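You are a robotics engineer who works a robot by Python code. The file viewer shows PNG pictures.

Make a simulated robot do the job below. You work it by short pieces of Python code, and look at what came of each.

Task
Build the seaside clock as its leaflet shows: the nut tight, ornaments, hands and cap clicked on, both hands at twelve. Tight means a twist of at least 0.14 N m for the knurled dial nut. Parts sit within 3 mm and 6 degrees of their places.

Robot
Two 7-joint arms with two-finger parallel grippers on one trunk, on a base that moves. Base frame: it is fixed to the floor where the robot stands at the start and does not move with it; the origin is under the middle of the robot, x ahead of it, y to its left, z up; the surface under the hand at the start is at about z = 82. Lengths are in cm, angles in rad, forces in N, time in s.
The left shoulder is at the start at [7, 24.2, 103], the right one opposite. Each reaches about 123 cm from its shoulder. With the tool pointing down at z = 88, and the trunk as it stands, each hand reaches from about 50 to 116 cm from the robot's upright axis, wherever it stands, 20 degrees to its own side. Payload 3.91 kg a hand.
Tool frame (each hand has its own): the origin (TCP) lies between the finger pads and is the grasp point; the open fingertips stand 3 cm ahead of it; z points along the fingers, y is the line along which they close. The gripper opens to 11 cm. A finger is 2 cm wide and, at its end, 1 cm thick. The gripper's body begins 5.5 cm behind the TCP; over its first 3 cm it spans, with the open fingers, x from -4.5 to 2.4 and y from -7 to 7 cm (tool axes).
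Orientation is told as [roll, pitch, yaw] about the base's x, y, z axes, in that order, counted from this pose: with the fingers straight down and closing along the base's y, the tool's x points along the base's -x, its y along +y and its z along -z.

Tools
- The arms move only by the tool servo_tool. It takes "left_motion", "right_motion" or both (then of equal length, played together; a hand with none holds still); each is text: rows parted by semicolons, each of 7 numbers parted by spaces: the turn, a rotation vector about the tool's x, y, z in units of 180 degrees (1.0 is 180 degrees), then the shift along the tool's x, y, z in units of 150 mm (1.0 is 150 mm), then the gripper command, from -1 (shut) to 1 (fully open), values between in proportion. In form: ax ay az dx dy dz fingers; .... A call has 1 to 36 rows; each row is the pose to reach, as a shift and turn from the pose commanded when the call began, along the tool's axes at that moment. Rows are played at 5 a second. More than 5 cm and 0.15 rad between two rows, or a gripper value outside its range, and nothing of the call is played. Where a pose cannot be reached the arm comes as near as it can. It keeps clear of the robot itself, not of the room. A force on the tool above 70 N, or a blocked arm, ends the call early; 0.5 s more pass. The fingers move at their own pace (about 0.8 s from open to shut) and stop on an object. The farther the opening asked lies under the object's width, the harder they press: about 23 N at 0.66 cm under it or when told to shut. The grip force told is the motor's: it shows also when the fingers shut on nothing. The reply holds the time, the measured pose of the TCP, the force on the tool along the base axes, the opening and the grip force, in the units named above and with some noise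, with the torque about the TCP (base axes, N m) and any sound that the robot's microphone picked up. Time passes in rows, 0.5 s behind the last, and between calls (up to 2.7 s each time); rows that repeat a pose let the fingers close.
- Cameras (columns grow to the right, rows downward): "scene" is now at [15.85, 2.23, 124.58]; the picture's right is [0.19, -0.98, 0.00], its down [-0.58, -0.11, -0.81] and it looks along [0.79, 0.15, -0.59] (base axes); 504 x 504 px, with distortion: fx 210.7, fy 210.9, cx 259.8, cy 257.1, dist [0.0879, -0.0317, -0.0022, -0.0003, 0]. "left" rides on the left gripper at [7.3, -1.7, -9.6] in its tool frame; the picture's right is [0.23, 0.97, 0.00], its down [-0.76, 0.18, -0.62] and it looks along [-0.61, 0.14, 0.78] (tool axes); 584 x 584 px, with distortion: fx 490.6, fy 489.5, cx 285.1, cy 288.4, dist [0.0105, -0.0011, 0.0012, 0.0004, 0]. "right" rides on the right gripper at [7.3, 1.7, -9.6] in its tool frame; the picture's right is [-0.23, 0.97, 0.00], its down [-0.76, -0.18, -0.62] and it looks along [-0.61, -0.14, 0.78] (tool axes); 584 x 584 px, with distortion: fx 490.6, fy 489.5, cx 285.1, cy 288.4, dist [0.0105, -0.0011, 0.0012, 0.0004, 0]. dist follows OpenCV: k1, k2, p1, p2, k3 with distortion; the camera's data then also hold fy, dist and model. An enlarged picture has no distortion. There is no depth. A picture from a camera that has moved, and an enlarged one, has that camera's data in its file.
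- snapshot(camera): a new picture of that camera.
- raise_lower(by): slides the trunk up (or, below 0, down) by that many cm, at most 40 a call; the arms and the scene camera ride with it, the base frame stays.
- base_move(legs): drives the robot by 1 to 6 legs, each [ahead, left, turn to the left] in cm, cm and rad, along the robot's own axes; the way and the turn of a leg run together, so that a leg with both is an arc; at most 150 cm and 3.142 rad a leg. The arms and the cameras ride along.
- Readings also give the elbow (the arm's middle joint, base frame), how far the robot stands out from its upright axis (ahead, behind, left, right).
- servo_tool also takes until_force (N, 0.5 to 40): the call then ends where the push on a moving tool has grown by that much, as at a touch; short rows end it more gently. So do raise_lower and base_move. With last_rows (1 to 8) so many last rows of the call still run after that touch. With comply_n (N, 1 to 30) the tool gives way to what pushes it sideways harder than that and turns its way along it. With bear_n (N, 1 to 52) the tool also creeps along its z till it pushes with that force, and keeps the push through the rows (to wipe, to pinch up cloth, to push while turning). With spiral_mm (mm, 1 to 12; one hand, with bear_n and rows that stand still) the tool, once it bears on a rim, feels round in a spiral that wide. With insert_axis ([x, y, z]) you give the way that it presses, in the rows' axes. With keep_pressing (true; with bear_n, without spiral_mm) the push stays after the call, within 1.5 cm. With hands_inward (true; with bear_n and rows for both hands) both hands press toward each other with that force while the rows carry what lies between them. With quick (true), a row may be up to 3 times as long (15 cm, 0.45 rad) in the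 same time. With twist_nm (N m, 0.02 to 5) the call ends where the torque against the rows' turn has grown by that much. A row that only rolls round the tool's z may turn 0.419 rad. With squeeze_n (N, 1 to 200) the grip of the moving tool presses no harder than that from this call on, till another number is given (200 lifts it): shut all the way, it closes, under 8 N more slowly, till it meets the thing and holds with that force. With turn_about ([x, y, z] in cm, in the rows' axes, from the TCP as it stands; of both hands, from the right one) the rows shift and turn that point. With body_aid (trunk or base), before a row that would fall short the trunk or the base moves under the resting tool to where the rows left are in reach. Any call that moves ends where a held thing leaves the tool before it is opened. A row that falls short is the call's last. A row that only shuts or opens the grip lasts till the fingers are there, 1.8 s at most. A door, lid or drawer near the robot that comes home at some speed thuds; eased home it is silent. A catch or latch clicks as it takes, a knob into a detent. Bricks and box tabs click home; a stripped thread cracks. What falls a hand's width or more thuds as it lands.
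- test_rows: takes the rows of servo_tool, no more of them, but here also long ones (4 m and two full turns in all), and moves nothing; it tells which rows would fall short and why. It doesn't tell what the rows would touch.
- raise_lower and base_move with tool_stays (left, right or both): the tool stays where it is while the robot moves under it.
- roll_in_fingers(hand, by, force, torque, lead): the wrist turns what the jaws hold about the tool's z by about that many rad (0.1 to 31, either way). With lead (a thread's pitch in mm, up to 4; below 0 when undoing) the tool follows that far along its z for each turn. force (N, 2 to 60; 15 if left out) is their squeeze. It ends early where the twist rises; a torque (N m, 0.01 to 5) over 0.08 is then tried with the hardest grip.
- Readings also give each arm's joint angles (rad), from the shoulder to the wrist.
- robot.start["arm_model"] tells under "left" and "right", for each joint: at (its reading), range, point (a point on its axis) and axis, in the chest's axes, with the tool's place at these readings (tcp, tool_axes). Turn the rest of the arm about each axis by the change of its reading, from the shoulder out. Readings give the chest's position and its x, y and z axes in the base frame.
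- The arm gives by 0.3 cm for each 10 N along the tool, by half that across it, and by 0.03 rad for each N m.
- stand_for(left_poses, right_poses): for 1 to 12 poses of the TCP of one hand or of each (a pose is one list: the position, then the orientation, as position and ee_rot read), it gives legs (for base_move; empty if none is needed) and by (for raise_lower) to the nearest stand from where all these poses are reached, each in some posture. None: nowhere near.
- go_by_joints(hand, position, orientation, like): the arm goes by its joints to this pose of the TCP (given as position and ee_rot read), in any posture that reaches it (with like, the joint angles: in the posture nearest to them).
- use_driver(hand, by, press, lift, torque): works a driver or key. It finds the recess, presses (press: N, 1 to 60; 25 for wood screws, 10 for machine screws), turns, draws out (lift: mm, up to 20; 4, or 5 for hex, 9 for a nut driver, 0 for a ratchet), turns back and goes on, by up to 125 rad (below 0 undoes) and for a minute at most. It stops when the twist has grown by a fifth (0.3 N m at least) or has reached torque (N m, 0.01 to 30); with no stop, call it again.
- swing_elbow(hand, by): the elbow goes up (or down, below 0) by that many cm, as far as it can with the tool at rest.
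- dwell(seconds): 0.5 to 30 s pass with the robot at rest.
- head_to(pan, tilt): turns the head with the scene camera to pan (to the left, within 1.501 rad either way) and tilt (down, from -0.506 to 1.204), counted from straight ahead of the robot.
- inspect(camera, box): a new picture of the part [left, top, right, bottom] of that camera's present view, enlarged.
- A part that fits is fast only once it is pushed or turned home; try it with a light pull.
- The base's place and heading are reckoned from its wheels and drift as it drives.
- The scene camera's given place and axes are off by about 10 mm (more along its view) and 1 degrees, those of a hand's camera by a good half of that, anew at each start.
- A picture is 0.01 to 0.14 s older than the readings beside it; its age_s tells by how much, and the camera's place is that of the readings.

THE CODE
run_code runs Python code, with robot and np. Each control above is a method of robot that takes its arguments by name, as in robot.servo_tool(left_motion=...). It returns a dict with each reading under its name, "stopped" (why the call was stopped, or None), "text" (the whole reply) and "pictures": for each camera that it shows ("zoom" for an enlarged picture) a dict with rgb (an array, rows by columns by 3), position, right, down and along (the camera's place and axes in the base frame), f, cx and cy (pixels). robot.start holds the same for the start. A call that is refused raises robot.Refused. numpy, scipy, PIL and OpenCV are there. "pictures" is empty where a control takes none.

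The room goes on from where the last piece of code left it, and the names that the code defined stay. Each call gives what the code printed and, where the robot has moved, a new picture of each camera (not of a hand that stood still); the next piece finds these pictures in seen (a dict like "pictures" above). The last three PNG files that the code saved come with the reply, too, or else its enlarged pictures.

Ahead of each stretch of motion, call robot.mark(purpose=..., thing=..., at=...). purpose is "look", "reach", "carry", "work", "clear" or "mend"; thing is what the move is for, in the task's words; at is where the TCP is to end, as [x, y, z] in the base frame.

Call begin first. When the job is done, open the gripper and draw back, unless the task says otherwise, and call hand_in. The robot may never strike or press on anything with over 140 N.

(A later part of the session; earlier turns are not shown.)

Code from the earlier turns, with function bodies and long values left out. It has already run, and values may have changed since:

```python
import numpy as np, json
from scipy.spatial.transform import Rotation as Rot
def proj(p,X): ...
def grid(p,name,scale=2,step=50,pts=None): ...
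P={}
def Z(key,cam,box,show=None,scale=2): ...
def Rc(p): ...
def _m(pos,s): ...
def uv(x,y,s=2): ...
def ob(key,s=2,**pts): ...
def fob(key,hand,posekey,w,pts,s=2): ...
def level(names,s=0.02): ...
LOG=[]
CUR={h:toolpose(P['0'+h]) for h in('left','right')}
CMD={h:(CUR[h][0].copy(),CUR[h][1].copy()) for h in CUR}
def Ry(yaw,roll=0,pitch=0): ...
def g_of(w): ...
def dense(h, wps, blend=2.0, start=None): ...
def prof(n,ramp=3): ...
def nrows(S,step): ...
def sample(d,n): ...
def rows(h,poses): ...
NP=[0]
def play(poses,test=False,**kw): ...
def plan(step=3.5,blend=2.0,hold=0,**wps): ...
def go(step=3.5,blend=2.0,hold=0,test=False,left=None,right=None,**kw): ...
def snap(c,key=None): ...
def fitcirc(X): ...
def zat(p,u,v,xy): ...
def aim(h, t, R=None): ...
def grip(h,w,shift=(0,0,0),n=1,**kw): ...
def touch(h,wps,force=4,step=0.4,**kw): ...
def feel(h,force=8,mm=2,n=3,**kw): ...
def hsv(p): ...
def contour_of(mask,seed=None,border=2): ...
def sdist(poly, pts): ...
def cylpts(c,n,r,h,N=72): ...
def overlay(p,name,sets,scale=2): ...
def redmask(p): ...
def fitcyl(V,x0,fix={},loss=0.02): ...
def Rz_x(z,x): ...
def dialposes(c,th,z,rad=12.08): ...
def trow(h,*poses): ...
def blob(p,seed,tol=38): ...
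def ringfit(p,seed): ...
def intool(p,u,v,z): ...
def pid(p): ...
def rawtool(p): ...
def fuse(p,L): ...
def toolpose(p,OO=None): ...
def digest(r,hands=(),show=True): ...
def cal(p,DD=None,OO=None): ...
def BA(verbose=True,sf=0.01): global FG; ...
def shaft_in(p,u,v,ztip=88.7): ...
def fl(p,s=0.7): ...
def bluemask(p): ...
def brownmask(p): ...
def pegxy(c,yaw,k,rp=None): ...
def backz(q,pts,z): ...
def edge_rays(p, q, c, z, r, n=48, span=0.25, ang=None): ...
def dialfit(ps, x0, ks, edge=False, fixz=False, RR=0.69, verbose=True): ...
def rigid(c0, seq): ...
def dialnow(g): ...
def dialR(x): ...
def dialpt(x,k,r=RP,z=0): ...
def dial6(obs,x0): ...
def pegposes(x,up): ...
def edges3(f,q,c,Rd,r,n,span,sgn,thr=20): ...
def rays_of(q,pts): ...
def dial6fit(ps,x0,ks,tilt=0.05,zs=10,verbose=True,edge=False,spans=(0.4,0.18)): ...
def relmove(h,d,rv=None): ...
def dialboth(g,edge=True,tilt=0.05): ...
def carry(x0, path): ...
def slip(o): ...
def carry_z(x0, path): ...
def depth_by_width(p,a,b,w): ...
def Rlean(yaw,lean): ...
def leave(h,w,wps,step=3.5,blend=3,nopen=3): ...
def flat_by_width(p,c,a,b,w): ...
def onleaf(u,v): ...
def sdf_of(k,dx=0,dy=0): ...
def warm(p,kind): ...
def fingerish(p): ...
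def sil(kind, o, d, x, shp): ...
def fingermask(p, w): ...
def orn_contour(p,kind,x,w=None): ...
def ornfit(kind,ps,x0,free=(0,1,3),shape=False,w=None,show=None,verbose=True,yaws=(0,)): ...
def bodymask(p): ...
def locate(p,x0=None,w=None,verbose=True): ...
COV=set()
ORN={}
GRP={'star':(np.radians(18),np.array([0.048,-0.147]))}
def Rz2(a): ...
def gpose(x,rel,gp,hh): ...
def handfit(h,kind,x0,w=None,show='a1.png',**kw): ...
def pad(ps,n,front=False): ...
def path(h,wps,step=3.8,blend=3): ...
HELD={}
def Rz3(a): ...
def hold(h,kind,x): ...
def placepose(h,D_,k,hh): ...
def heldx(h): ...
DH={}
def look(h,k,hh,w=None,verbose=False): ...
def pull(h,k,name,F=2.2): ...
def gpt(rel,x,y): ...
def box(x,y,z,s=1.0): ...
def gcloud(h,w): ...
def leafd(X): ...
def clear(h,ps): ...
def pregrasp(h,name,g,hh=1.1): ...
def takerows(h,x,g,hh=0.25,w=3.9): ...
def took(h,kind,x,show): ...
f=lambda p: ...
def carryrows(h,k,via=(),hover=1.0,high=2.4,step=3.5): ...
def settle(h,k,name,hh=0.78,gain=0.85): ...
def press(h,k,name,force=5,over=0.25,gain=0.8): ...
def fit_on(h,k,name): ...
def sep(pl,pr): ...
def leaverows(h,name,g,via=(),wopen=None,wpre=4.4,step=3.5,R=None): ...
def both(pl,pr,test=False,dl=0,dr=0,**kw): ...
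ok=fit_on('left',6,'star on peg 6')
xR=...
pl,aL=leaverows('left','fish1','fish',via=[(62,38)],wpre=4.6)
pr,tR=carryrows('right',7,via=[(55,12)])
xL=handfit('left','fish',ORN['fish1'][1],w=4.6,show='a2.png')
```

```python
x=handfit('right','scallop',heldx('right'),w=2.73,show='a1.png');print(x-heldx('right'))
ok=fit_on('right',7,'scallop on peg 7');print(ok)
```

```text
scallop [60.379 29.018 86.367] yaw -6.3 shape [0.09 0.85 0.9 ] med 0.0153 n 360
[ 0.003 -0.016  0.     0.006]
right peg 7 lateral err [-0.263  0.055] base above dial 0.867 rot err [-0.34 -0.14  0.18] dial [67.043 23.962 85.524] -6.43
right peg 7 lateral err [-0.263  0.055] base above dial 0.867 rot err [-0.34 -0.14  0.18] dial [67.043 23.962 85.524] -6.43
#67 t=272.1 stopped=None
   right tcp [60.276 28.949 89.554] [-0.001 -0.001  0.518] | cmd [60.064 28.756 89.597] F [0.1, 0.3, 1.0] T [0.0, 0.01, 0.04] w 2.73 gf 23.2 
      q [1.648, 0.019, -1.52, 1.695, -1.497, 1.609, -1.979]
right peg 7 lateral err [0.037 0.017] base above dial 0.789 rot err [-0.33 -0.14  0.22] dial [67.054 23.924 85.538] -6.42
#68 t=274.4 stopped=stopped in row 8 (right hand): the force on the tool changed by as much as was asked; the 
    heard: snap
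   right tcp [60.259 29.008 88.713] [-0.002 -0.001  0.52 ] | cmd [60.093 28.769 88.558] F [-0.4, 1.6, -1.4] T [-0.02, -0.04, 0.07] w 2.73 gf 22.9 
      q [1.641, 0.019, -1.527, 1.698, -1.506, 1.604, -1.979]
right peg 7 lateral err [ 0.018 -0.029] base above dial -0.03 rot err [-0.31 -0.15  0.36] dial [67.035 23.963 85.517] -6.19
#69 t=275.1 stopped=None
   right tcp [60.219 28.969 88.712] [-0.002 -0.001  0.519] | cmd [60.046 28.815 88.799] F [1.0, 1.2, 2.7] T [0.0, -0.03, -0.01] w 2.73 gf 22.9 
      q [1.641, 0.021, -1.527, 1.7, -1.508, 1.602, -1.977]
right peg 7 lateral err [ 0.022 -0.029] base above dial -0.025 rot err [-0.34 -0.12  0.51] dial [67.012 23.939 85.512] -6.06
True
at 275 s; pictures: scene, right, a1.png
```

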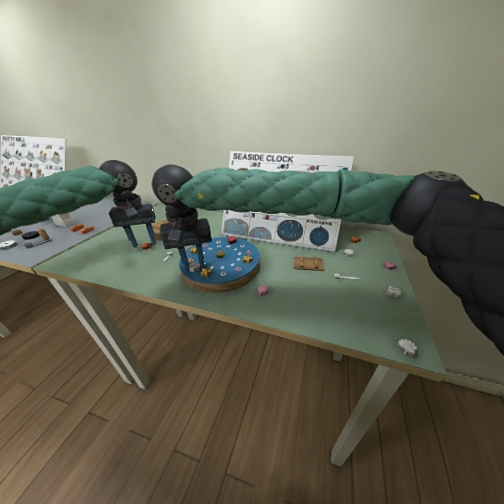

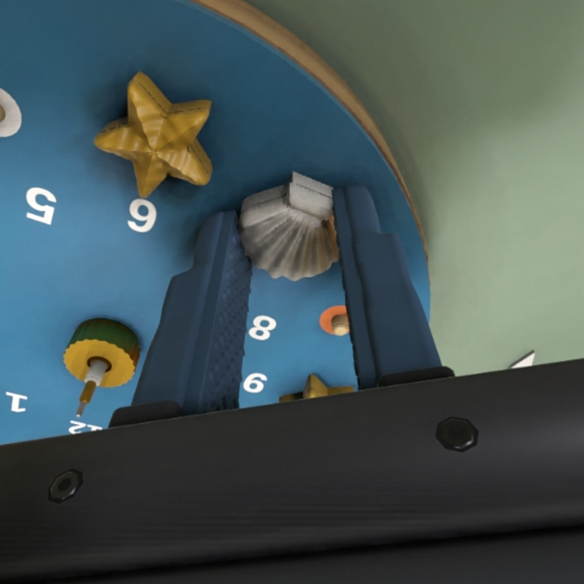

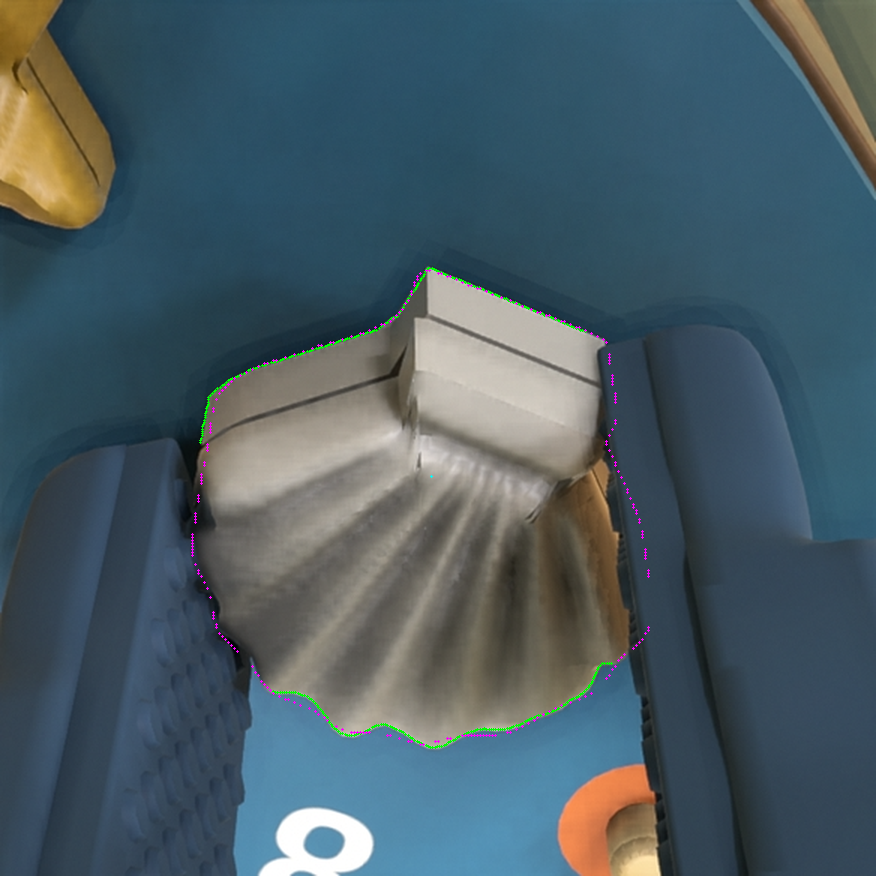

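```python
r=pull('right',7,'scallop on peg 7',F=2.4)
pr,aR=leaverows('right','sc3','sc+',via=[(59.5,10)])
play({'right':pr},test=True)
```

```text
#70 t=275.8 stopped=None
   right tcp [60.174 28.946 88.7  ] [-0.002 -0.     0.518] | cmd [60.046 28.815 88.982] F [0.2, 0.7, -1.3] T [0.09, 0.03, -0.05] w 2.73 gf 23.4 
      q [1.641, 0.019, -1.527, 1.698, -1.504, 1.604, -1.977]
right peg 7 lateral err [ 0.026 -0.036] base above dial -0.024 rot err [-0.23 -0.05  0.42] dial [66.946 23.891 85.476] -6.25
right rows 22 leaflet 16.1 yaw -21.3 tips (r,z over dial): [(8.6, 0.5), (8.6, 0.5), (8.6, 1.3), (8.4, 2.8), (7.3, 3.1), (7.4, 3.1), (8.8, 3.1), (11.0, 3.1), (13.7, 3.1), (16.6, 3.0)]
every row is in reach
at 276 s; pictures: scene
```

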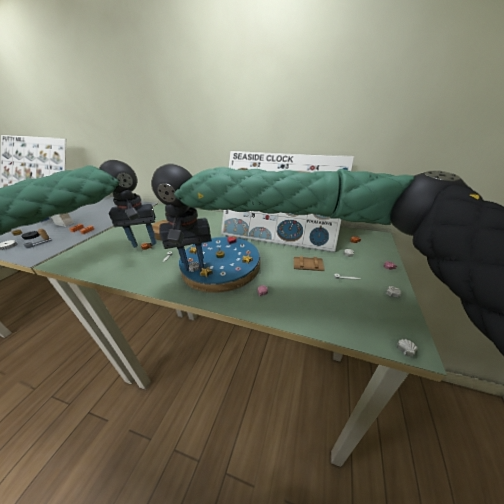

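```python
robot.mark(purpose='reach',thing='second scallop',at=[float(v) for v in aR])
r=play({'right':pr})
xR=handfit('right','scallop',ORN['sc3'][1],w=4.4,show='a3.png',yaws=(-.15,0,.15))
xL=handfit('left','fish',xL,w=4.6,show='a2.png',shape=True)
```

```text
#71 t=281.3 stopped=None
   right tcp [ 63.181 -23.682  86.138] [ 0.     0.001 -0.374] | cmd [ 63.049 -23.828  86.382] F [0.4, -1.0, -0.5] T [0.02, -0.01, -0.04] w 4.46 gf 0.0 
      q [1.588, 1.009, -1.525, 2.166, -1.534, 1.611, -1.609]
scallop [ 63.243 -23.565  82.   ] yaw -57.9 shape [0.09 0.85 0.9 ] med 0.022 n 605
fish [72.303 52.491 82.   ] yaw 30.1 shape [0.112 0.986 0.752] med 0.0137 n 640
at 281 s; pictures: scene, right, a3.png, a2.png
```

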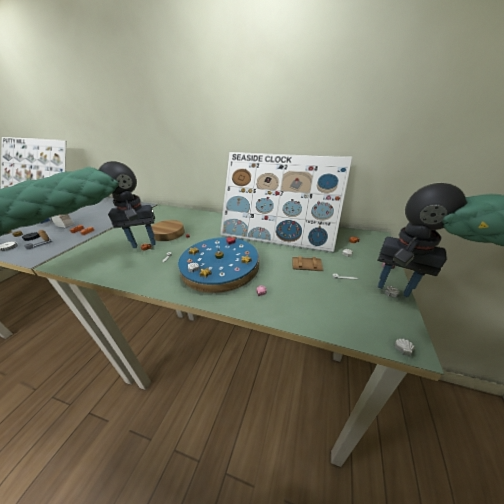

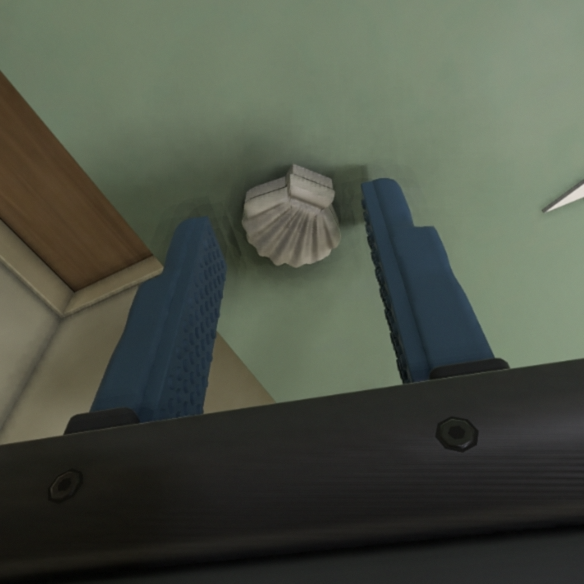

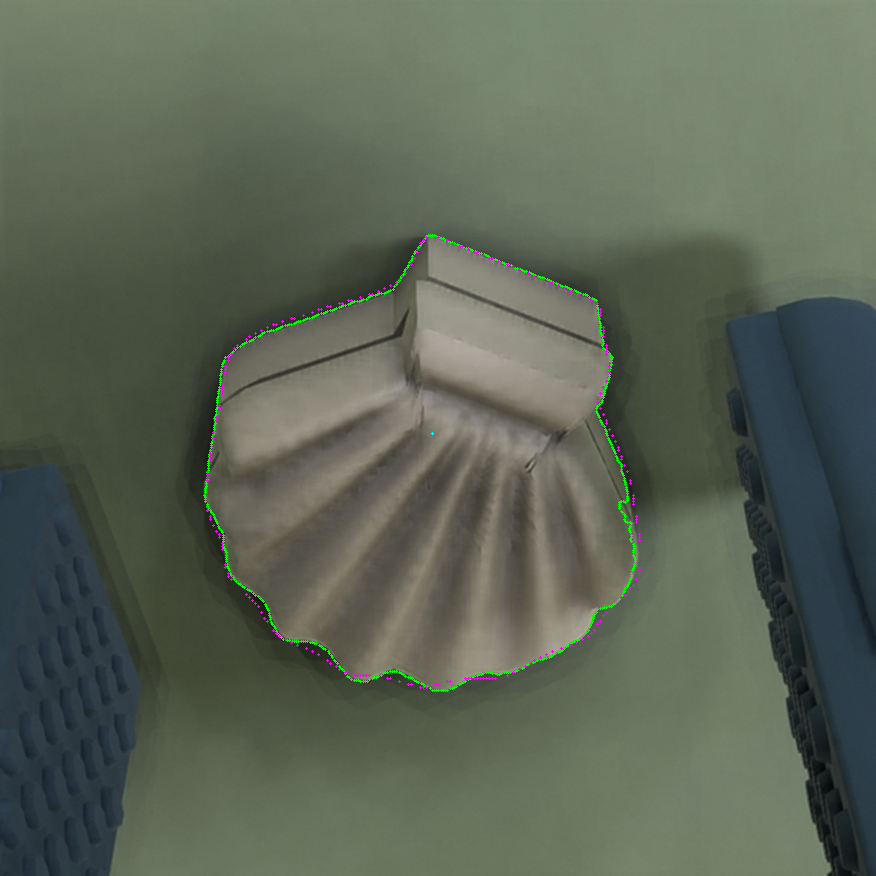

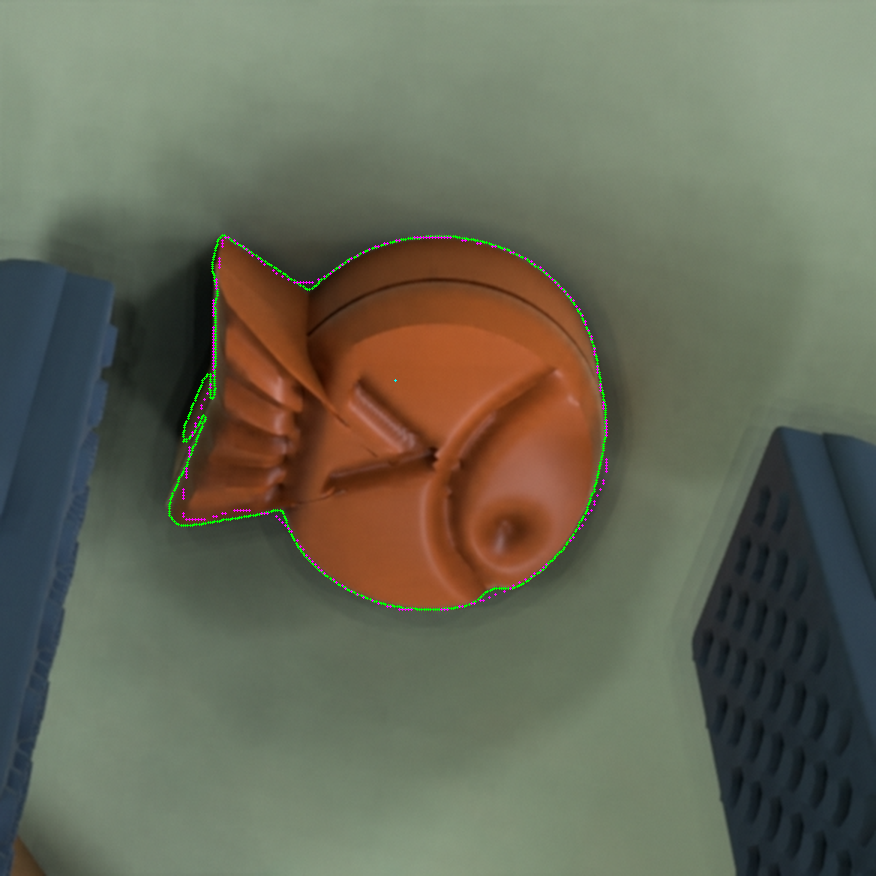

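```python
def take(h,kind,x,g,name,show='a3.png'):
    ps,t=takerows(h,x,g)
    robot.mark(purpose='reach',thing=name,at=[float(v) for v in t])
    play({h:ps+ps[-1:]});return took(h,kind,x,show)
def carry(h,k,name,via=(),**kw):
    ps,t=carryrows(h,k,via=via,**kw);assert clear(h,ps).min()>1.2
    rr=play({h:ps},test=True);assert 'every row' in rr['text']
    robot.mark(purpose='carry',thing=name,at=[float(v) for v in t])
    play({h:ps});look(h,k,1.0,verbose=True)
def goodgrip(h,w0,rel): 
    w=LOG[-1][h+'_grip_width'];Ro=HELD[h]['Ro'];p=HELD[h]['p']
    return abs(w-w0)<0.2 and abs(p[0])<0.35 and 3.05<p[2]<3.5
xR=take('right','scallop',xR,'sc+','second scallop')
if goodgrip('right',2.75,36): carry('right',1,'second scallop')
```

```text
right take sc+ shift [ 0.07  0.   -0.89] turn -0.5
#72 t=283.2 stopped=None
   right tcp [ 63.256 -23.667  85.211] [ 0.002 -0.006 -0.382] | cmd [ 63.119 -23.826  85.494] F [0.0, 0.8, 0.3] T [0.03, 0.01, -0.02] w 2.76 gf 23.0 
      q [1.592, 1.007, -1.543, 2.168, -1.546, 1.597, -1.599]
scallop [ 63.296 -23.52   82.   ] yaw -56.7 shape [0.09 0.85 0.9 ] med 0.0145 n 358
right holds scallop [0.036 0.144 3.211] -34.8
right rows 17 leaflet 8.5 yaw 28.5 load (r,z over dial): [(16.2, 2.5), (13.3, 2.7), (10.7, 2.8), (8.9, 3.0), (8.6, 1.8), (8.6, 1.0)]
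every row is in reach
#73 t=287.1 stopped=None
   right tcp [73.976 18.699 89.858] [ 0.007 -0.001  0.498] | cmd [73.942 18.551 89.964] F [0.2, 1.1, -1.0] T [-0.03, 0.01, 0.0] w 2.76 gf 22.6 
      q [1.632, 0.18, -1.511, 1.573, -1.517, 1.63, -2.243]
dial [66.85  23.901 85.395] yaw -5.98 tilt [ 0.001 -0.   ] med 0.0057 num 218 [(2, 48), (11, 48), (None, 52)]
right peg 1 lateral err [-0.08   0.023] base above dial 1.253 rot err [-0.05 -0.41  0.28] dial [66.85  23.901 85.395] -5.98
at 287 s; pictures: scene, right, a3.png
```

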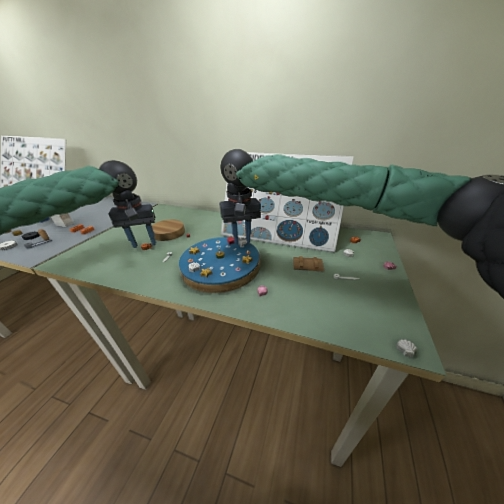

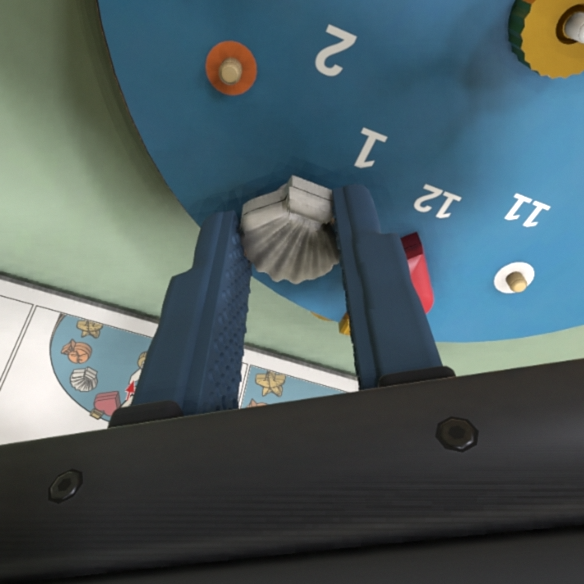

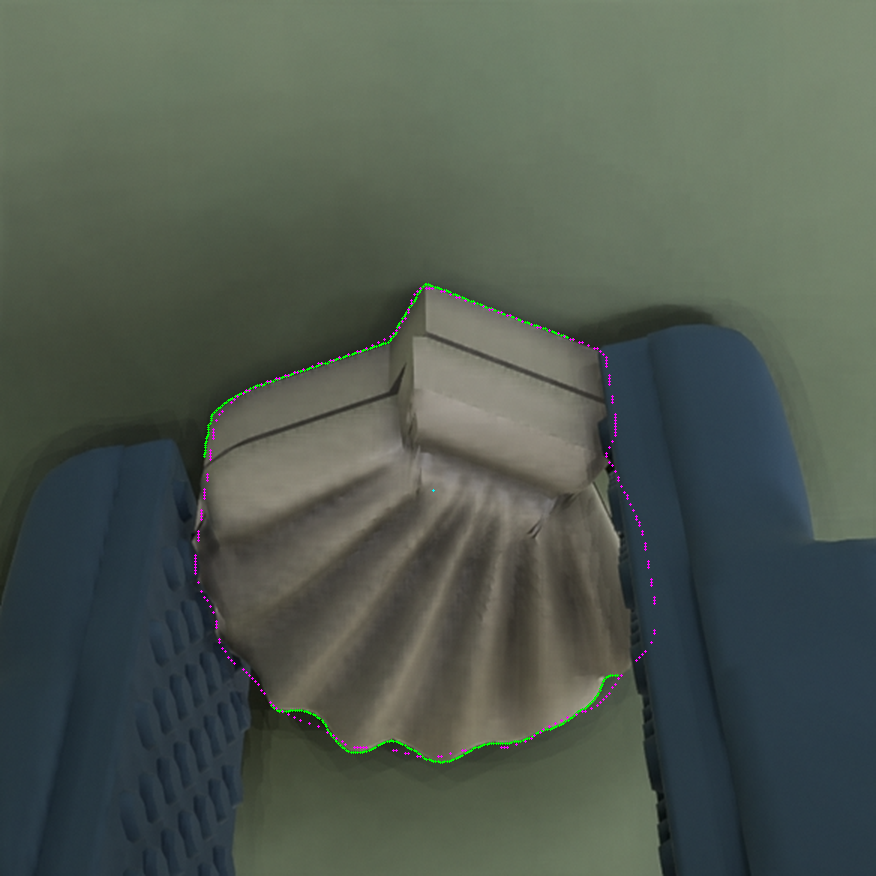

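```python
def fit_on(h,k,name):
    e,R=look(h,k,0.78)
    if np.linalg.norm(e[:2])>0.09: settle(h,k,name)
    r,z,l=press(h,k,name)
    return after(h,k,name,r,z)
def after(h,k,name,r,z):
    if 'snap' in r['text'] and z<0.15:
        r=pull(h,k,name,F=3.0)
        if r[h+'_ft_force'][2]>-0.6: r=pull(h,k,name,F=2.6)
        z=(heldx(h)[2]-DH[h][2])
        if z<0.15: COV.add(k);return True
    return False
ok=fit_on('right',1,'scallop on peg 1');print(ok)
if ok:
    pr,aR=leaverows('right','sc4','sc-',via=[(75,-8)]);print(clear('right',pr))
    play({'right':pr},test=True)
```

```text
right peg 1 lateral err [-0.08   0.023] base above dial 1.253 rot err [-0.05 -0.41  0.28] dial [66.85  23.901 85.395] -5.98
right peg 1 lateral err [-0.08   0.023] base above dial 1.253 rot err [-0.05 -0.41  0.28] dial [66.85  23.901 85.395] -5.98
#74 t=288.8 stopped=stopped in row 6 (right hand): the force on the tool changed by as much as was asked; the 
   right tcp [74.143 18.573 89.287] [ 0.005 -0.001  0.498] | cmd [73.878 18.569 88.462] F [0.2, 0.7, 0.1] T [0.02, -0.01, 0.03] w 2.76 gf 23.4 
      q [1.625, 0.18, -1.517, 1.573, -1.524, 1.625, -2.243]
right peg 1 lateral err [-0.121  0.043] base above dial 0.611 rot err [ 0.01 -0.36  0.32] dial [66.974 23.787 85.46 ] -5.94
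False
at 289 s; pictures: scene, right
```

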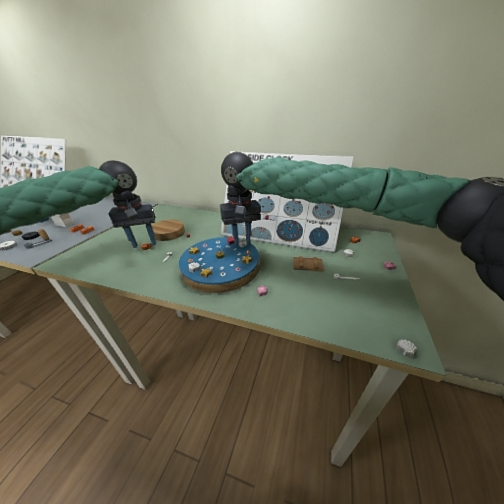

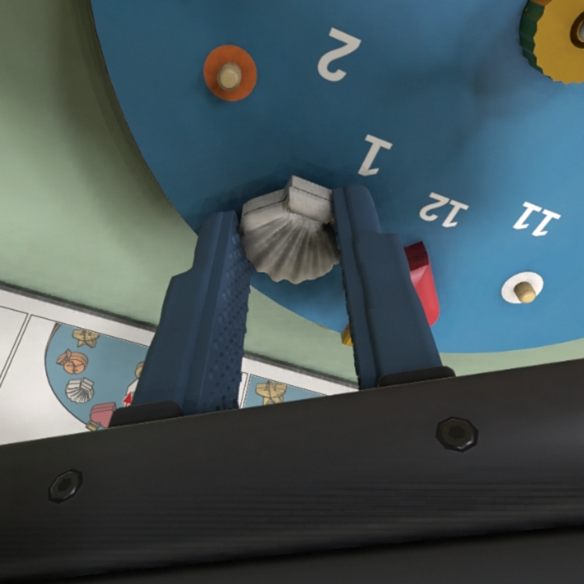

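```python
r,z,l=press('right',1,'scallop on peg 1',gain=1.0)
ok=after('right',1,'scallop on peg 1',r,z);print(ok)
if ok:
    pr,aR=leaverows('right','sc4','sc-',via=[(75,-8)]);print(clear('right',pr))
    play({'right':pr},test=True)
```

```text
right peg 1 lateral err [-0.121  0.043] base above dial 0.611 rot err [ 0.01 -0.36  0.32] dial [66.974 23.787 85.46 ] -5.94
#75 t=290.9 stopped=stopped in row 8 (right hand): the force on the tool changed by as much as was asked; the 
    heard: snap
   right tcp [73.995 18.853 88.731] [ 0.004 -0.001  0.497] | cmd [73.988 18.467 88.533] F [-0.4, 0.2, 2.2] T [-0.02, -0.08, 0.01] w 2.76 gf 23.4 
      q [1.62, 0.178, -1.52, 1.574, -1.529, 1.62, -2.241]
right peg 1 lateral err [ 0.03 -0.02] base above dial 0.019 rot err [ 0.04 -0.36  0.4 ] dial [66.974 24.    85.494] -5.89
#76 t=291.9 stopped=None
   right tcp [73.918 18.758 88.793] [ 0.002 -0.001  0.497] | cmd [73.96  18.705 89.024] F [0.0, -0.6, -2.0] T [-0.08, -0.08, -0.02] w 2.76 gf 22.8 
      q [1.621, 0.18, -1.52, 1.578, -1.529, 1.621, -2.238]
right peg 1 lateral err [ 0.031 -0.022] base above dial 0.032 rot err [ 0.08 -0.45  0.22] dial [66.922 23.921 85.519] -6.07
True
right rows 17 leaflet 0.1 yaw -19.3 tips (r,z over dial): [(8.7, 0.6), (8.7, 0.6), (8.7, 1.3), (8.9, 2.9), (10.9, 3.2), (13.6, 3.2), (16.6, 3.2)]
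[7.8 7.8 8.2 8.9 8.8 8.5 8.3 8.  7.8 7.6 7.4 7.  4.9 2.3 0.1 0.1 0.1]
every row is in reach
at 292 s; pictures: scene, right
```

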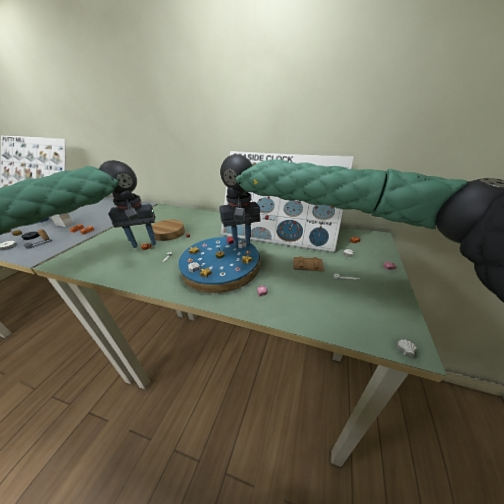

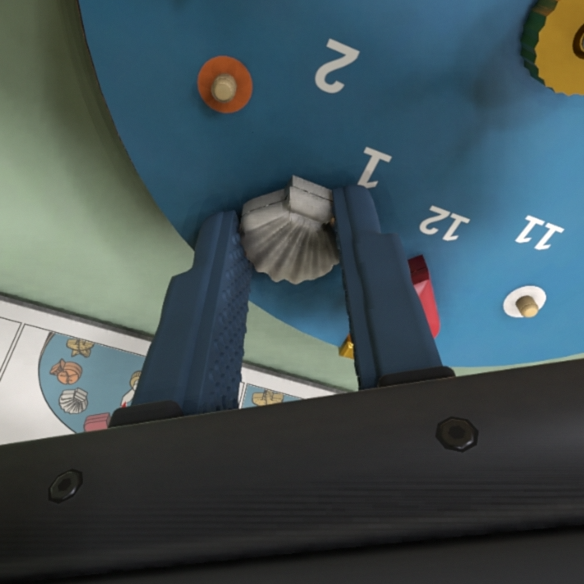

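```python
def gcloud(h,w):
    cy=-1.7 if h=='left' else 1.7
    cyl=np.array([[5*np.cos(a),5*np.sin(a),z] for a in np.linspace(0,6.28,16) for z in np.arange(-28,-11,2)])
    F=np.r_[box((-1,1),(w/2,w/2+1.1),(1.2,3)),box((-1,1),(w/2,w/2+1.7),(-2,1.2)),box((-1.2,1.2),(w/2,w/2+2.2),(-5.5,-2))]
    return np.r_[F,F*[1,-1,1],box((-2.4,2.4),(-6.5,6.5),(-12,-5.5)),box((-4.5,2.4),(-3.5,3.5),(-12,-5.5)),box((4,10),(cy-2.5,cy+2.5),(-12.5,-7.5)),cyl]
def gpose(x,rel,gp,hh,lean=0.):
    R=Rlean(x[3]+rel,lean);fw=np.array([np.cos(x[3]+rel),np.sin(x[3]+rel),0])
    tip=np.r_[x[:2]+Rz2(x[3])@gp,x[2]+hh+abs(np.sin(lean))]+fw*0.25*np.tan(lean)
    return tip-3*R[:,2],R
print(np.allclose(Rlean(.3,0),Ry(.3)))
GRP['sc90']=gpt(90,0,0.0);GRP['fish-90']=gpt(-90,-0.25,0);GRP['fish180']=gpt(180,0,-0.03);GRP['sc-90']=gpt(-90,0,0.07)
for name,gs in(('sc4',['sc-','sc+','sc-90']),('fish2',['fish','fish-90','fish180'])):
    x=ORN[name][1]
    for g in gs:
        for lean in(-20,-10,0,8,15,25):
            t,R=gpose(x,*GRP[g],0.2,np.radians(lean));G=gcloud('right',4.0);d=leafd(t+G@R.T)
            print(name,g,'yaw',np.degrees(x[3]+GRP[g][0]).round(0),'lean',lean,'clear',d.min().round(1),'at',G[d.argmin()].round(1))
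s=Z('sz','scene',[280,140,440,300],show='a1.png',scale=2)
```

```text
True
sc4 sc- yaw -19.0 lean -20 clear -1.1 at [-2.4  6.5 -5.5]
sc4 sc- yaw -19.0 lean -10 clear -0.7 at [-2.4  6.5 -5.5]
sc4 sc- yaw -19.0 lean 0 clear 0.5 at [-1.2  4.2 -2. ]
sc4 sc- yaw -19.0 lean 8 clear 0.6 at [0.  3.7 1.2]
sc4 sc- yaw -19.0 lean 15 clear 0.6 at [0.  3.7 1.2]
sc4 sc- yaw -19.0 lean 25 clear 0.6 at [-1.   3.7  1.2]
sc4 sc+ yaw 53.0 lean -20 clear -1.3 at [-4.5 -3.5 -9.8]
sc4 sc+ yaw 53.0 lean -10 clear 0.0 at [-4.5 -1.5 -5.5]
sc4 sc+ yaw 53.0 lean 0 clear 1.4 at [-4.5 -1.5 -5.5]
sc4 sc+ yaw 53.0 lean 8 clear 2.5 at [-1.   3.1  3. ]
sc4 sc+ yaw 53.0 lean 15 clear 2.6 at [-1.   3.1  3. ]
sc4 sc+ yaw 53.0 lean 25 clear 2.7 at [-1.  2.  3.]
sc4 sc-90 yaw -73.0 lean -20 clear 2.1 at [1.  3.1 3. ]
sc4 sc-90 yaw -73.0 lean -10 clear 0.8 at [ 2.4  6.5 -5.5]
sc4 sc-90 yaw -73.0 lean 0 clear -0.5 at [ 2.4  6.5 -5.5]
sc4 sc-90 yaw -73.0 lean 8 clear -0.5 at [ 1.2  6.5 -5.5]
sc4 sc-90 yaw -73.0 lean 15 clear -0.3 at [ 1.2  6.5 -5.5]
sc4 sc-90 yaw -73.0 lean 25 clear -0.4 at [-1.2  6.5 -5.5]
fish2 fish yaw 24.0 lean -20 clear -2.8 at [ -2.4   6.5 -12. ]
fish2 fish yaw 24.0 lean -10 clear -1.6 at [ -2.4   6.5 -12. ]
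fish2 fish yaw 24.0 lean 0 clear -0.3 at [ -2.4   6.5 -10.9]
fish2 fish yaw 24.0 lean 8 clear 0.3 at [-2.4  6.5 -5.5]
fish2 fish yaw 24.0 lean 15 clear 0.8 at [-2.4  6.5 -5.5]
fish2 fish yaw 24.0 lean 25 clear 1.6 at [-2.4  6.5 -5.5]
fish2 fish-90 yaw -66.0 lean -20 clear -0.9 at [10.   4.2 -7.5]
fish2 fish-90 yaw -66.0 lean -10 clear -1.9 at [ 9.   4.2 -7.5]
fish2 fish-90 yaw -66.0 lean 0 clear -2.6 at [ 8.   4.2 -7.5]
fish2 fish-90 yaw -66.0 lean 8 clear -2.9 at [ 7.   4.2 -7.5]
fish2 fish-90 yaw -66.0 lean 15 clear -3.1 at [ 6.   4.2 -7.5]
fish2 fish-90 yaw -66.0 lean 25 clear -3.6 at [  2.4   6.5 -10.9]
fish2 fish180 yaw 204.0 lean -20 clear 1.2 at [ 2.4 -6.5 -5.5]
fish2 fish180 yaw 204.0 lean -10 clear 0.4 at [ 2.4 -6.5 -5.5]
fish2 fish180 yaw 204.0 lean 0 clear -0.3 at [  2.4  -6.5 -10.9]
fish2 fish180 yaw 204.0 lean 8 clear -1.3 at [  2.4  -6.5 -12. ]
fish2 fish180 yaw 204.0 lean 15 clear -2.2 at [  2.4  -6.5 -12. ]
fish2 fish180 yaw 204.0 lean 25 clear -3.8 at [  3.3  -3.7 -24. ]
at 292 s; pictures: a1.png
```

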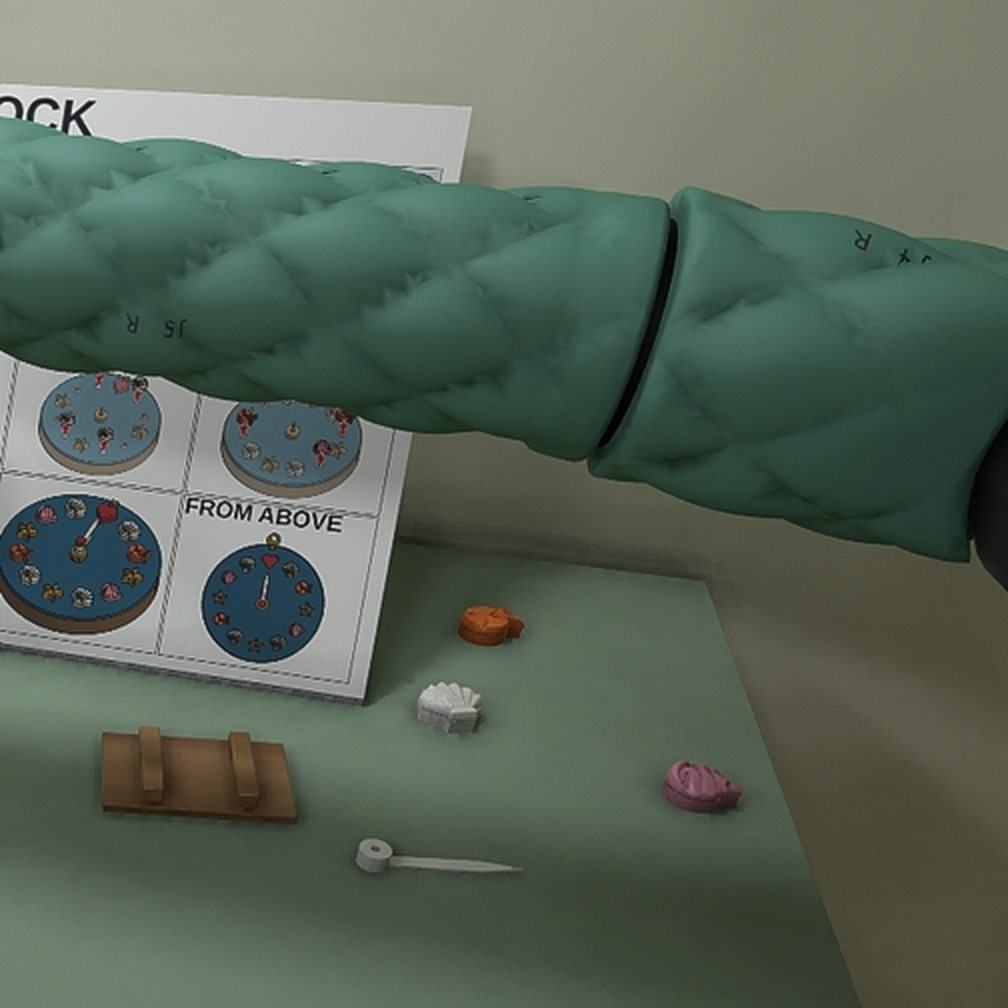

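```python
LEAN={'left':0.,'right':np.radians(7)}
def pregrasp(h,name,g,hh=None):
    kind,x=ORN[name];t,R=gpose(np.array(x,float),*GRP[g],PRE[0] if hh is None else hh,LEAN[h]);return aim(h,t,R)
PRE=[2.4]
pr,aR=leaverows('right','sc4','sc-',via=[(75,-8)],wpre=3.9);print(clear('right',pr))
rr=play({'right':pr},test=True)
if clear('right',pr).min()>1.3 and 'every row' in rr['text']:
    robot.mark(purpose='reach',thing='third scallop',at=[float(v) for v in aR])
    r=play({'right':pr})
    xR=handfit('right','scallop',ORN['sc4'][1],w=3.9,show='a3.png',yaws=(-.15,0,.15))
    p=P['%dright'%NP[0]];grid(p,'a1.png',2)
```

```text
right rows 17 leaflet 1.0 yaw -19.3 tips (r,z over dial): [(8.7, 0.6), (8.7, 0.6), (8.7, 1.3), (8.9, 2.8), (10.8, 3.2), (13.5, 3.2), (16.5, 3.2)]
[8.3 8.3 8.7 9.4 9.2 8.9 8.6 8.3 8.  7.7 7.4 7.  5.2 2.9 1.5 1.2 1. ]
every row is in reach
at 292 s; pictures: scene
```

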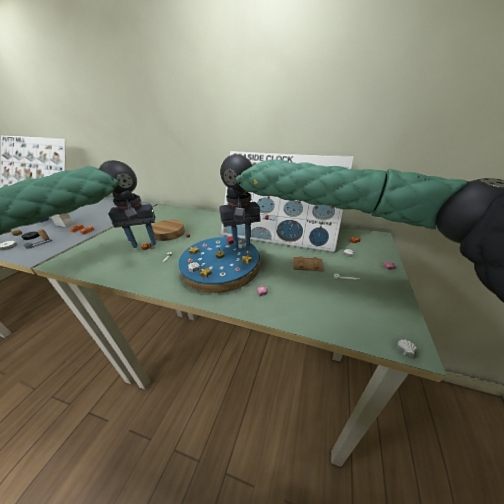

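```python
ORN['sc4p']=('scallop',ORN['sc4'][1]+[-0.8,-0.5,0,0])
pr,aR=leaverows('right','sc4p','sc-',via=[(75,-8)],wpre=3.9);print(clear('right',pr))
rr=play({'right':pr},test=True)
if clear('right',pr).min()>1.3 and 'every row' in rr['text']:
    robot.mark(purpose='reach',thing='third scallop',at=[float(v) for v in aR])
    r=play({'right':pr})
    p=Z('r_sc4','right',[160,130,400,370])
    xR=ornfit('scallop',[p],ORN['sc4'][1],w=3.9,show='a3.png',yaws=(-.15,0,.15))
    p=P['%dright'%NP[0]];q=cal(p)
    L=np.array([[80.2+0.118*s,-11.3+s,82] for s in np.linspace(0,8,30)]+[[80.2+s,-11.3-0.12*s,82] for s in np.linspace(0,12,40)]+[[80.2+.565*s,-11.3-0.12*.565*s,82+s] for s in np.linspace(0,8,30)])
    overlay(q,'a1.png',[(proj(q,L),(255,0,255))],scale=2)
```

```text
right rows 17 leaflet 1.9 yaw -19.3 tips (r,z over dial): [(8.7, 0.6), (8.7, 0.6), (8.7, 1.3), (8.9, 2.8), (10.8, 3.2), (13.5, 3.2), (16.5, 3.2)]
[8.3 8.3 8.7 9.4 9.2 8.9 8.6 8.3 8.  7.7 7.4 7.  5.4 3.4 2.3 2.1 1.9]
every row is in reach
#77 t=296.2 stopped=None
   right tcp [ 79.084 -15.87   87.496] [ 0.001 -0.122 -0.337] | cmd [ 79.013 -15.94   87.731] F [-0.8, -0.1, 0.2] T [0.0, -0.04, 0.0] w 3.86 gf 0.0 
      q [1.621, 0.735, -1.55, 1.824, -1.649, 1.59, -1.717]
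scallop [ 79.999 -15.634  82.   ] yaw 17.5 shape [0.09 0.85 0.9 ] med 0.0238 n 421
at 296 s; pictures: scene, right, a3.png, a1.png
```

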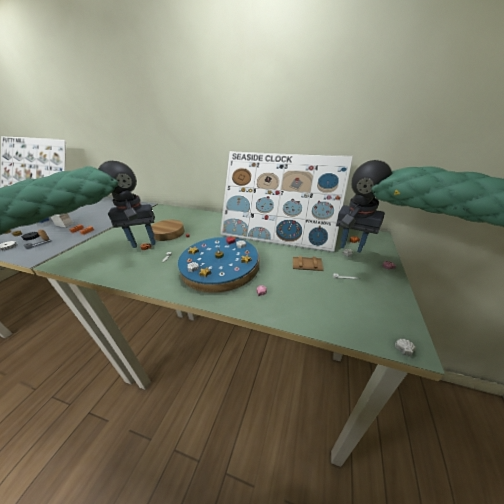

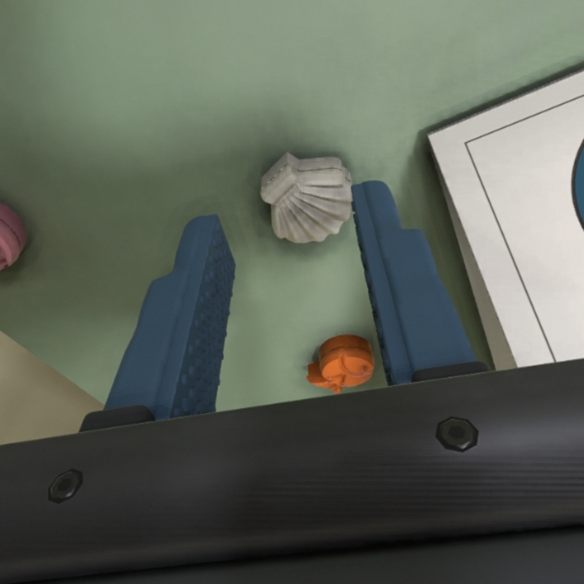

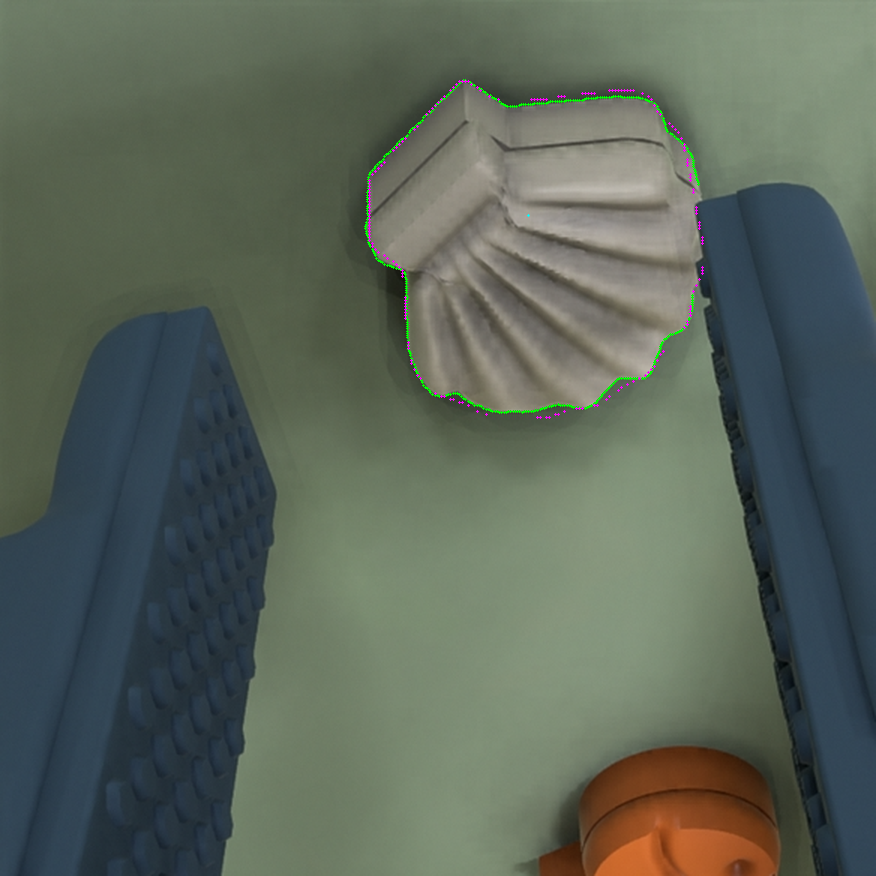

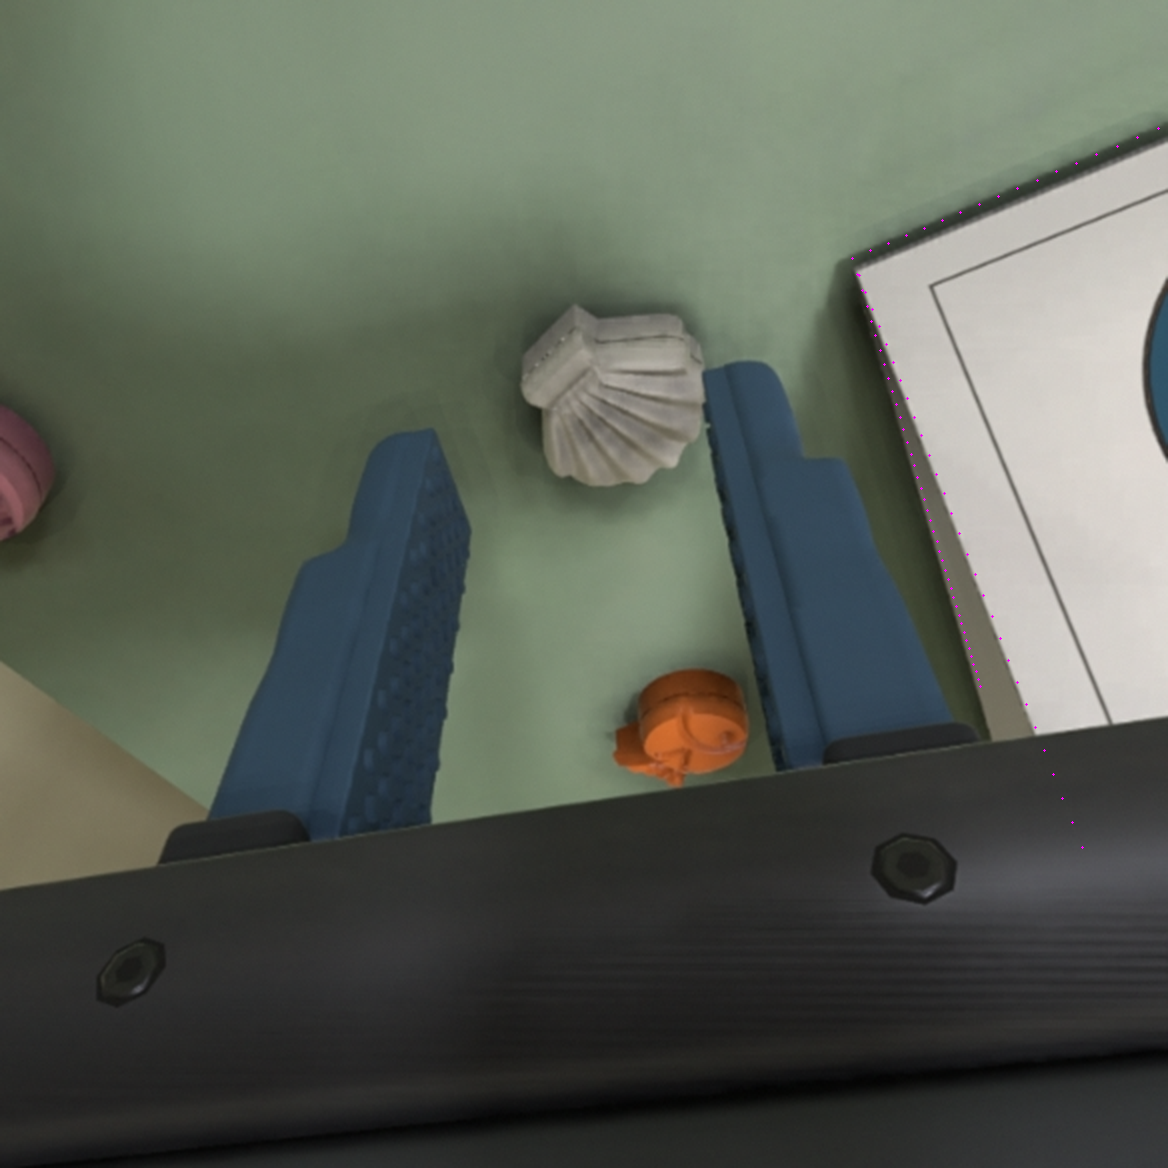

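```python
def takerows(h,x,g,hh=0.22,w=3.9):
    t,R=gpose(x,*GRP[g],hh,LEAN[h]);a,Ra=aim(h,t,R);c=CMD[h][0]
    dy=Rot.from_matrix(Ra@CMD[h][1].T).as_rotvec()[2];Ra=Rz3(dy)@CMD[h][1]
    print(h,'take',g,'shift',(a-c).round(2),'turn',np.degrees(dy).round(1))
    wp=[(a,Ra,w)] if c[2]-a[2]<1.4 else [(a+[0,0,1.2],Ra,w),(a,Ra,w)]
    ps=path(h,wp,step=0.7,blend=0.3);return pad(ps,len(ps)+1)+[(a,Ra,0)],t
ps,t=takerows('right',xR,'sc-',hh=0.18,w=3.75);off=CMD['right'][0]-CUR['right'][0]
print(clear('right',[(p[0]-off,p[1],p[2]) for p in ps]))
robot.mark(purpose='reach',thing='third scallop',at=[float(v) for v in t])
play({'right':ps+ps[-1:]});xR=took('right','scallop',xR,'a3.png')
```

```text
right take sc- shift [ 0.67  0.43 -2.22] turn 0.8
[1.6 1.3 0.9 0.9 0.8 0.7 0.7 1.2]
#78 t=298.4 stopped=None
   right tcp [ 79.684 -15.394  85.28 ] [-0.003 -0.121 -0.327] | cmd [ 79.681 -15.511  85.514] F [-0.5, 1.0, -0.1] T [-0.03, 0.01, 0.01] w 2.77 gf 23.0 
      q [1.597, 0.723, -1.56, 1.808, -1.672, 1.571, -1.73]
scallop [ 80.028 -15.662  82.   ] yaw 16.5 shape [0.09 0.85 0.9 ] med 0.0227 n 383
right holds scallop [-0.011 -0.133  3.306] 35.2
at 298 s; pictures: scene, right, a3.png
```

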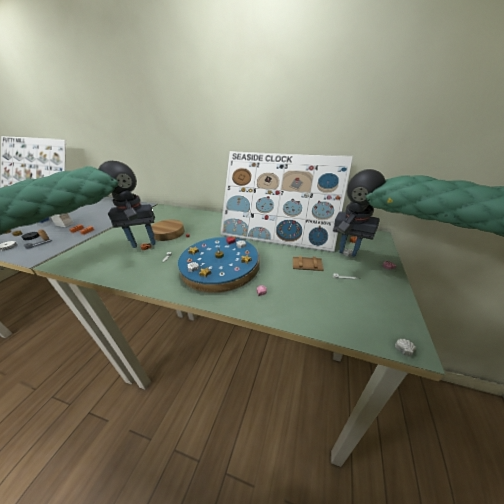

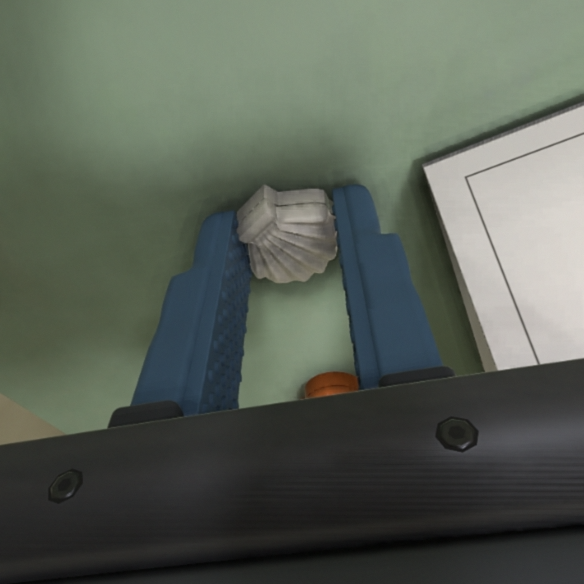

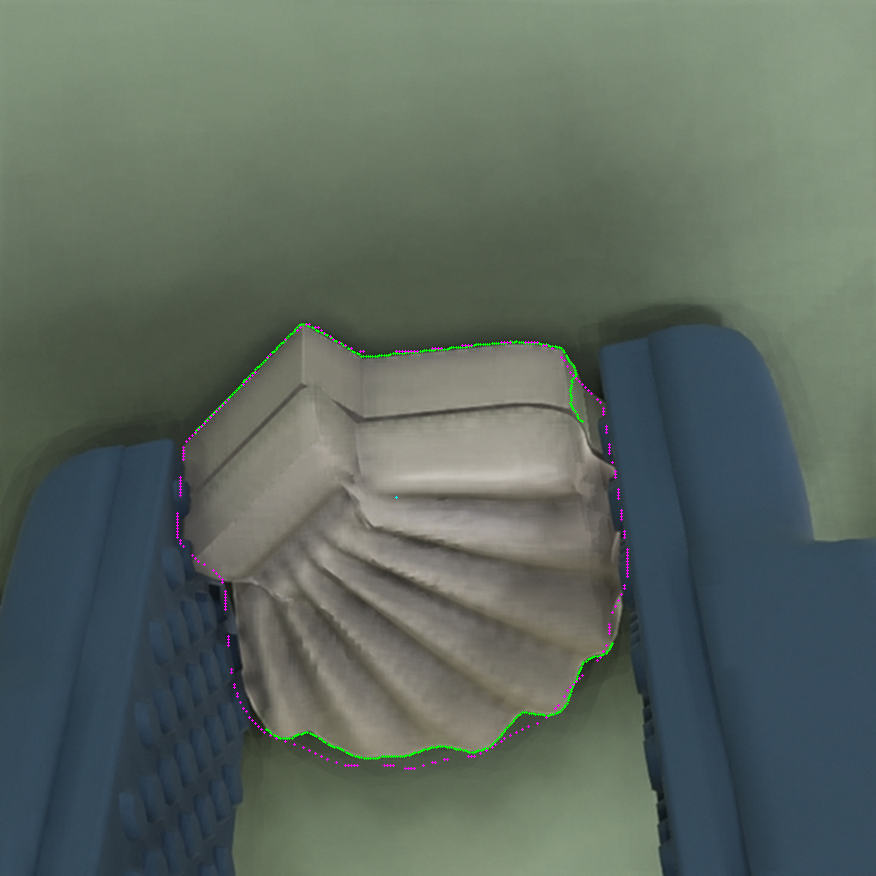

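```python
ps,t=carryrows('right',11,via=[(76,-6)]);print(clear('right',ps),sep([(CMD['left'][0],CMD['left'][1],4.6)]*len(ps),ps).min())
rr=play({'right':ps},test=True)
if clear('right',ps).min()>0.9 and 'every row' in rr['text']:
    robot.mark(purpose='carry',thing='third scallop',at=[float(v) for v in t])
    play({'right':ps});look('right',11,1.0,verbose=True)
    x=handfit('right','scallop',heldx('right'),w=2.77,show='a1.png');print(x-heldx('right'))
```

```text
right rows 18 leaflet 1.4 yaw -41.5 load (r,z over dial): [(15.7, 2.7), (13.0, 2.8), (10.6, 2.8), (8.8, 2.9), (8.0, 2.9), (8.4, 3.0), (8.6, 1.8), (8.6, 1.0)]
[1.4 1.7 1.8 2.9 4.4 5.6 6.1 6.5 7.  7.4 7.8 8.2 8.7 9.1 9.5 9.9 9.4 9. ] 7.0
every row is in reach
#79 t=302.5 stopped=None
   right tcp [74.6   27.854 90.039] [ 0.001 -0.118 -0.724] | cmd [74.719 27.644 89.984] F [-0.9, -0.2, 0.8] T [0.02, 0.02, 0.01] w 2.77 gf 22.9 
      q [1.663, -0.007, -1.545, 1.414, -1.592, 1.665, -1.002]
dial [66.965 24.073 85.528] yaw -6.05 tilt [-0.003  0.   ] med 0.0059 num 280 [(2, 44), (10, 48), (11, 15), (None, 49)]
right peg 11 lateral err [0.013 0.1  ] base above dial 1.246 rot err [-0.46  0.02  0.18] dial [66.965 24.073 85.528] -6.05
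scallop [74.815 27.504 86.757] yaw -7.8 shape [0.09 0.85 0.9 ] med 0.0949 n 504
[ 0.002  0.012  0.    -0.027]
at 302 s; pictures: scene, right, a1.png
```

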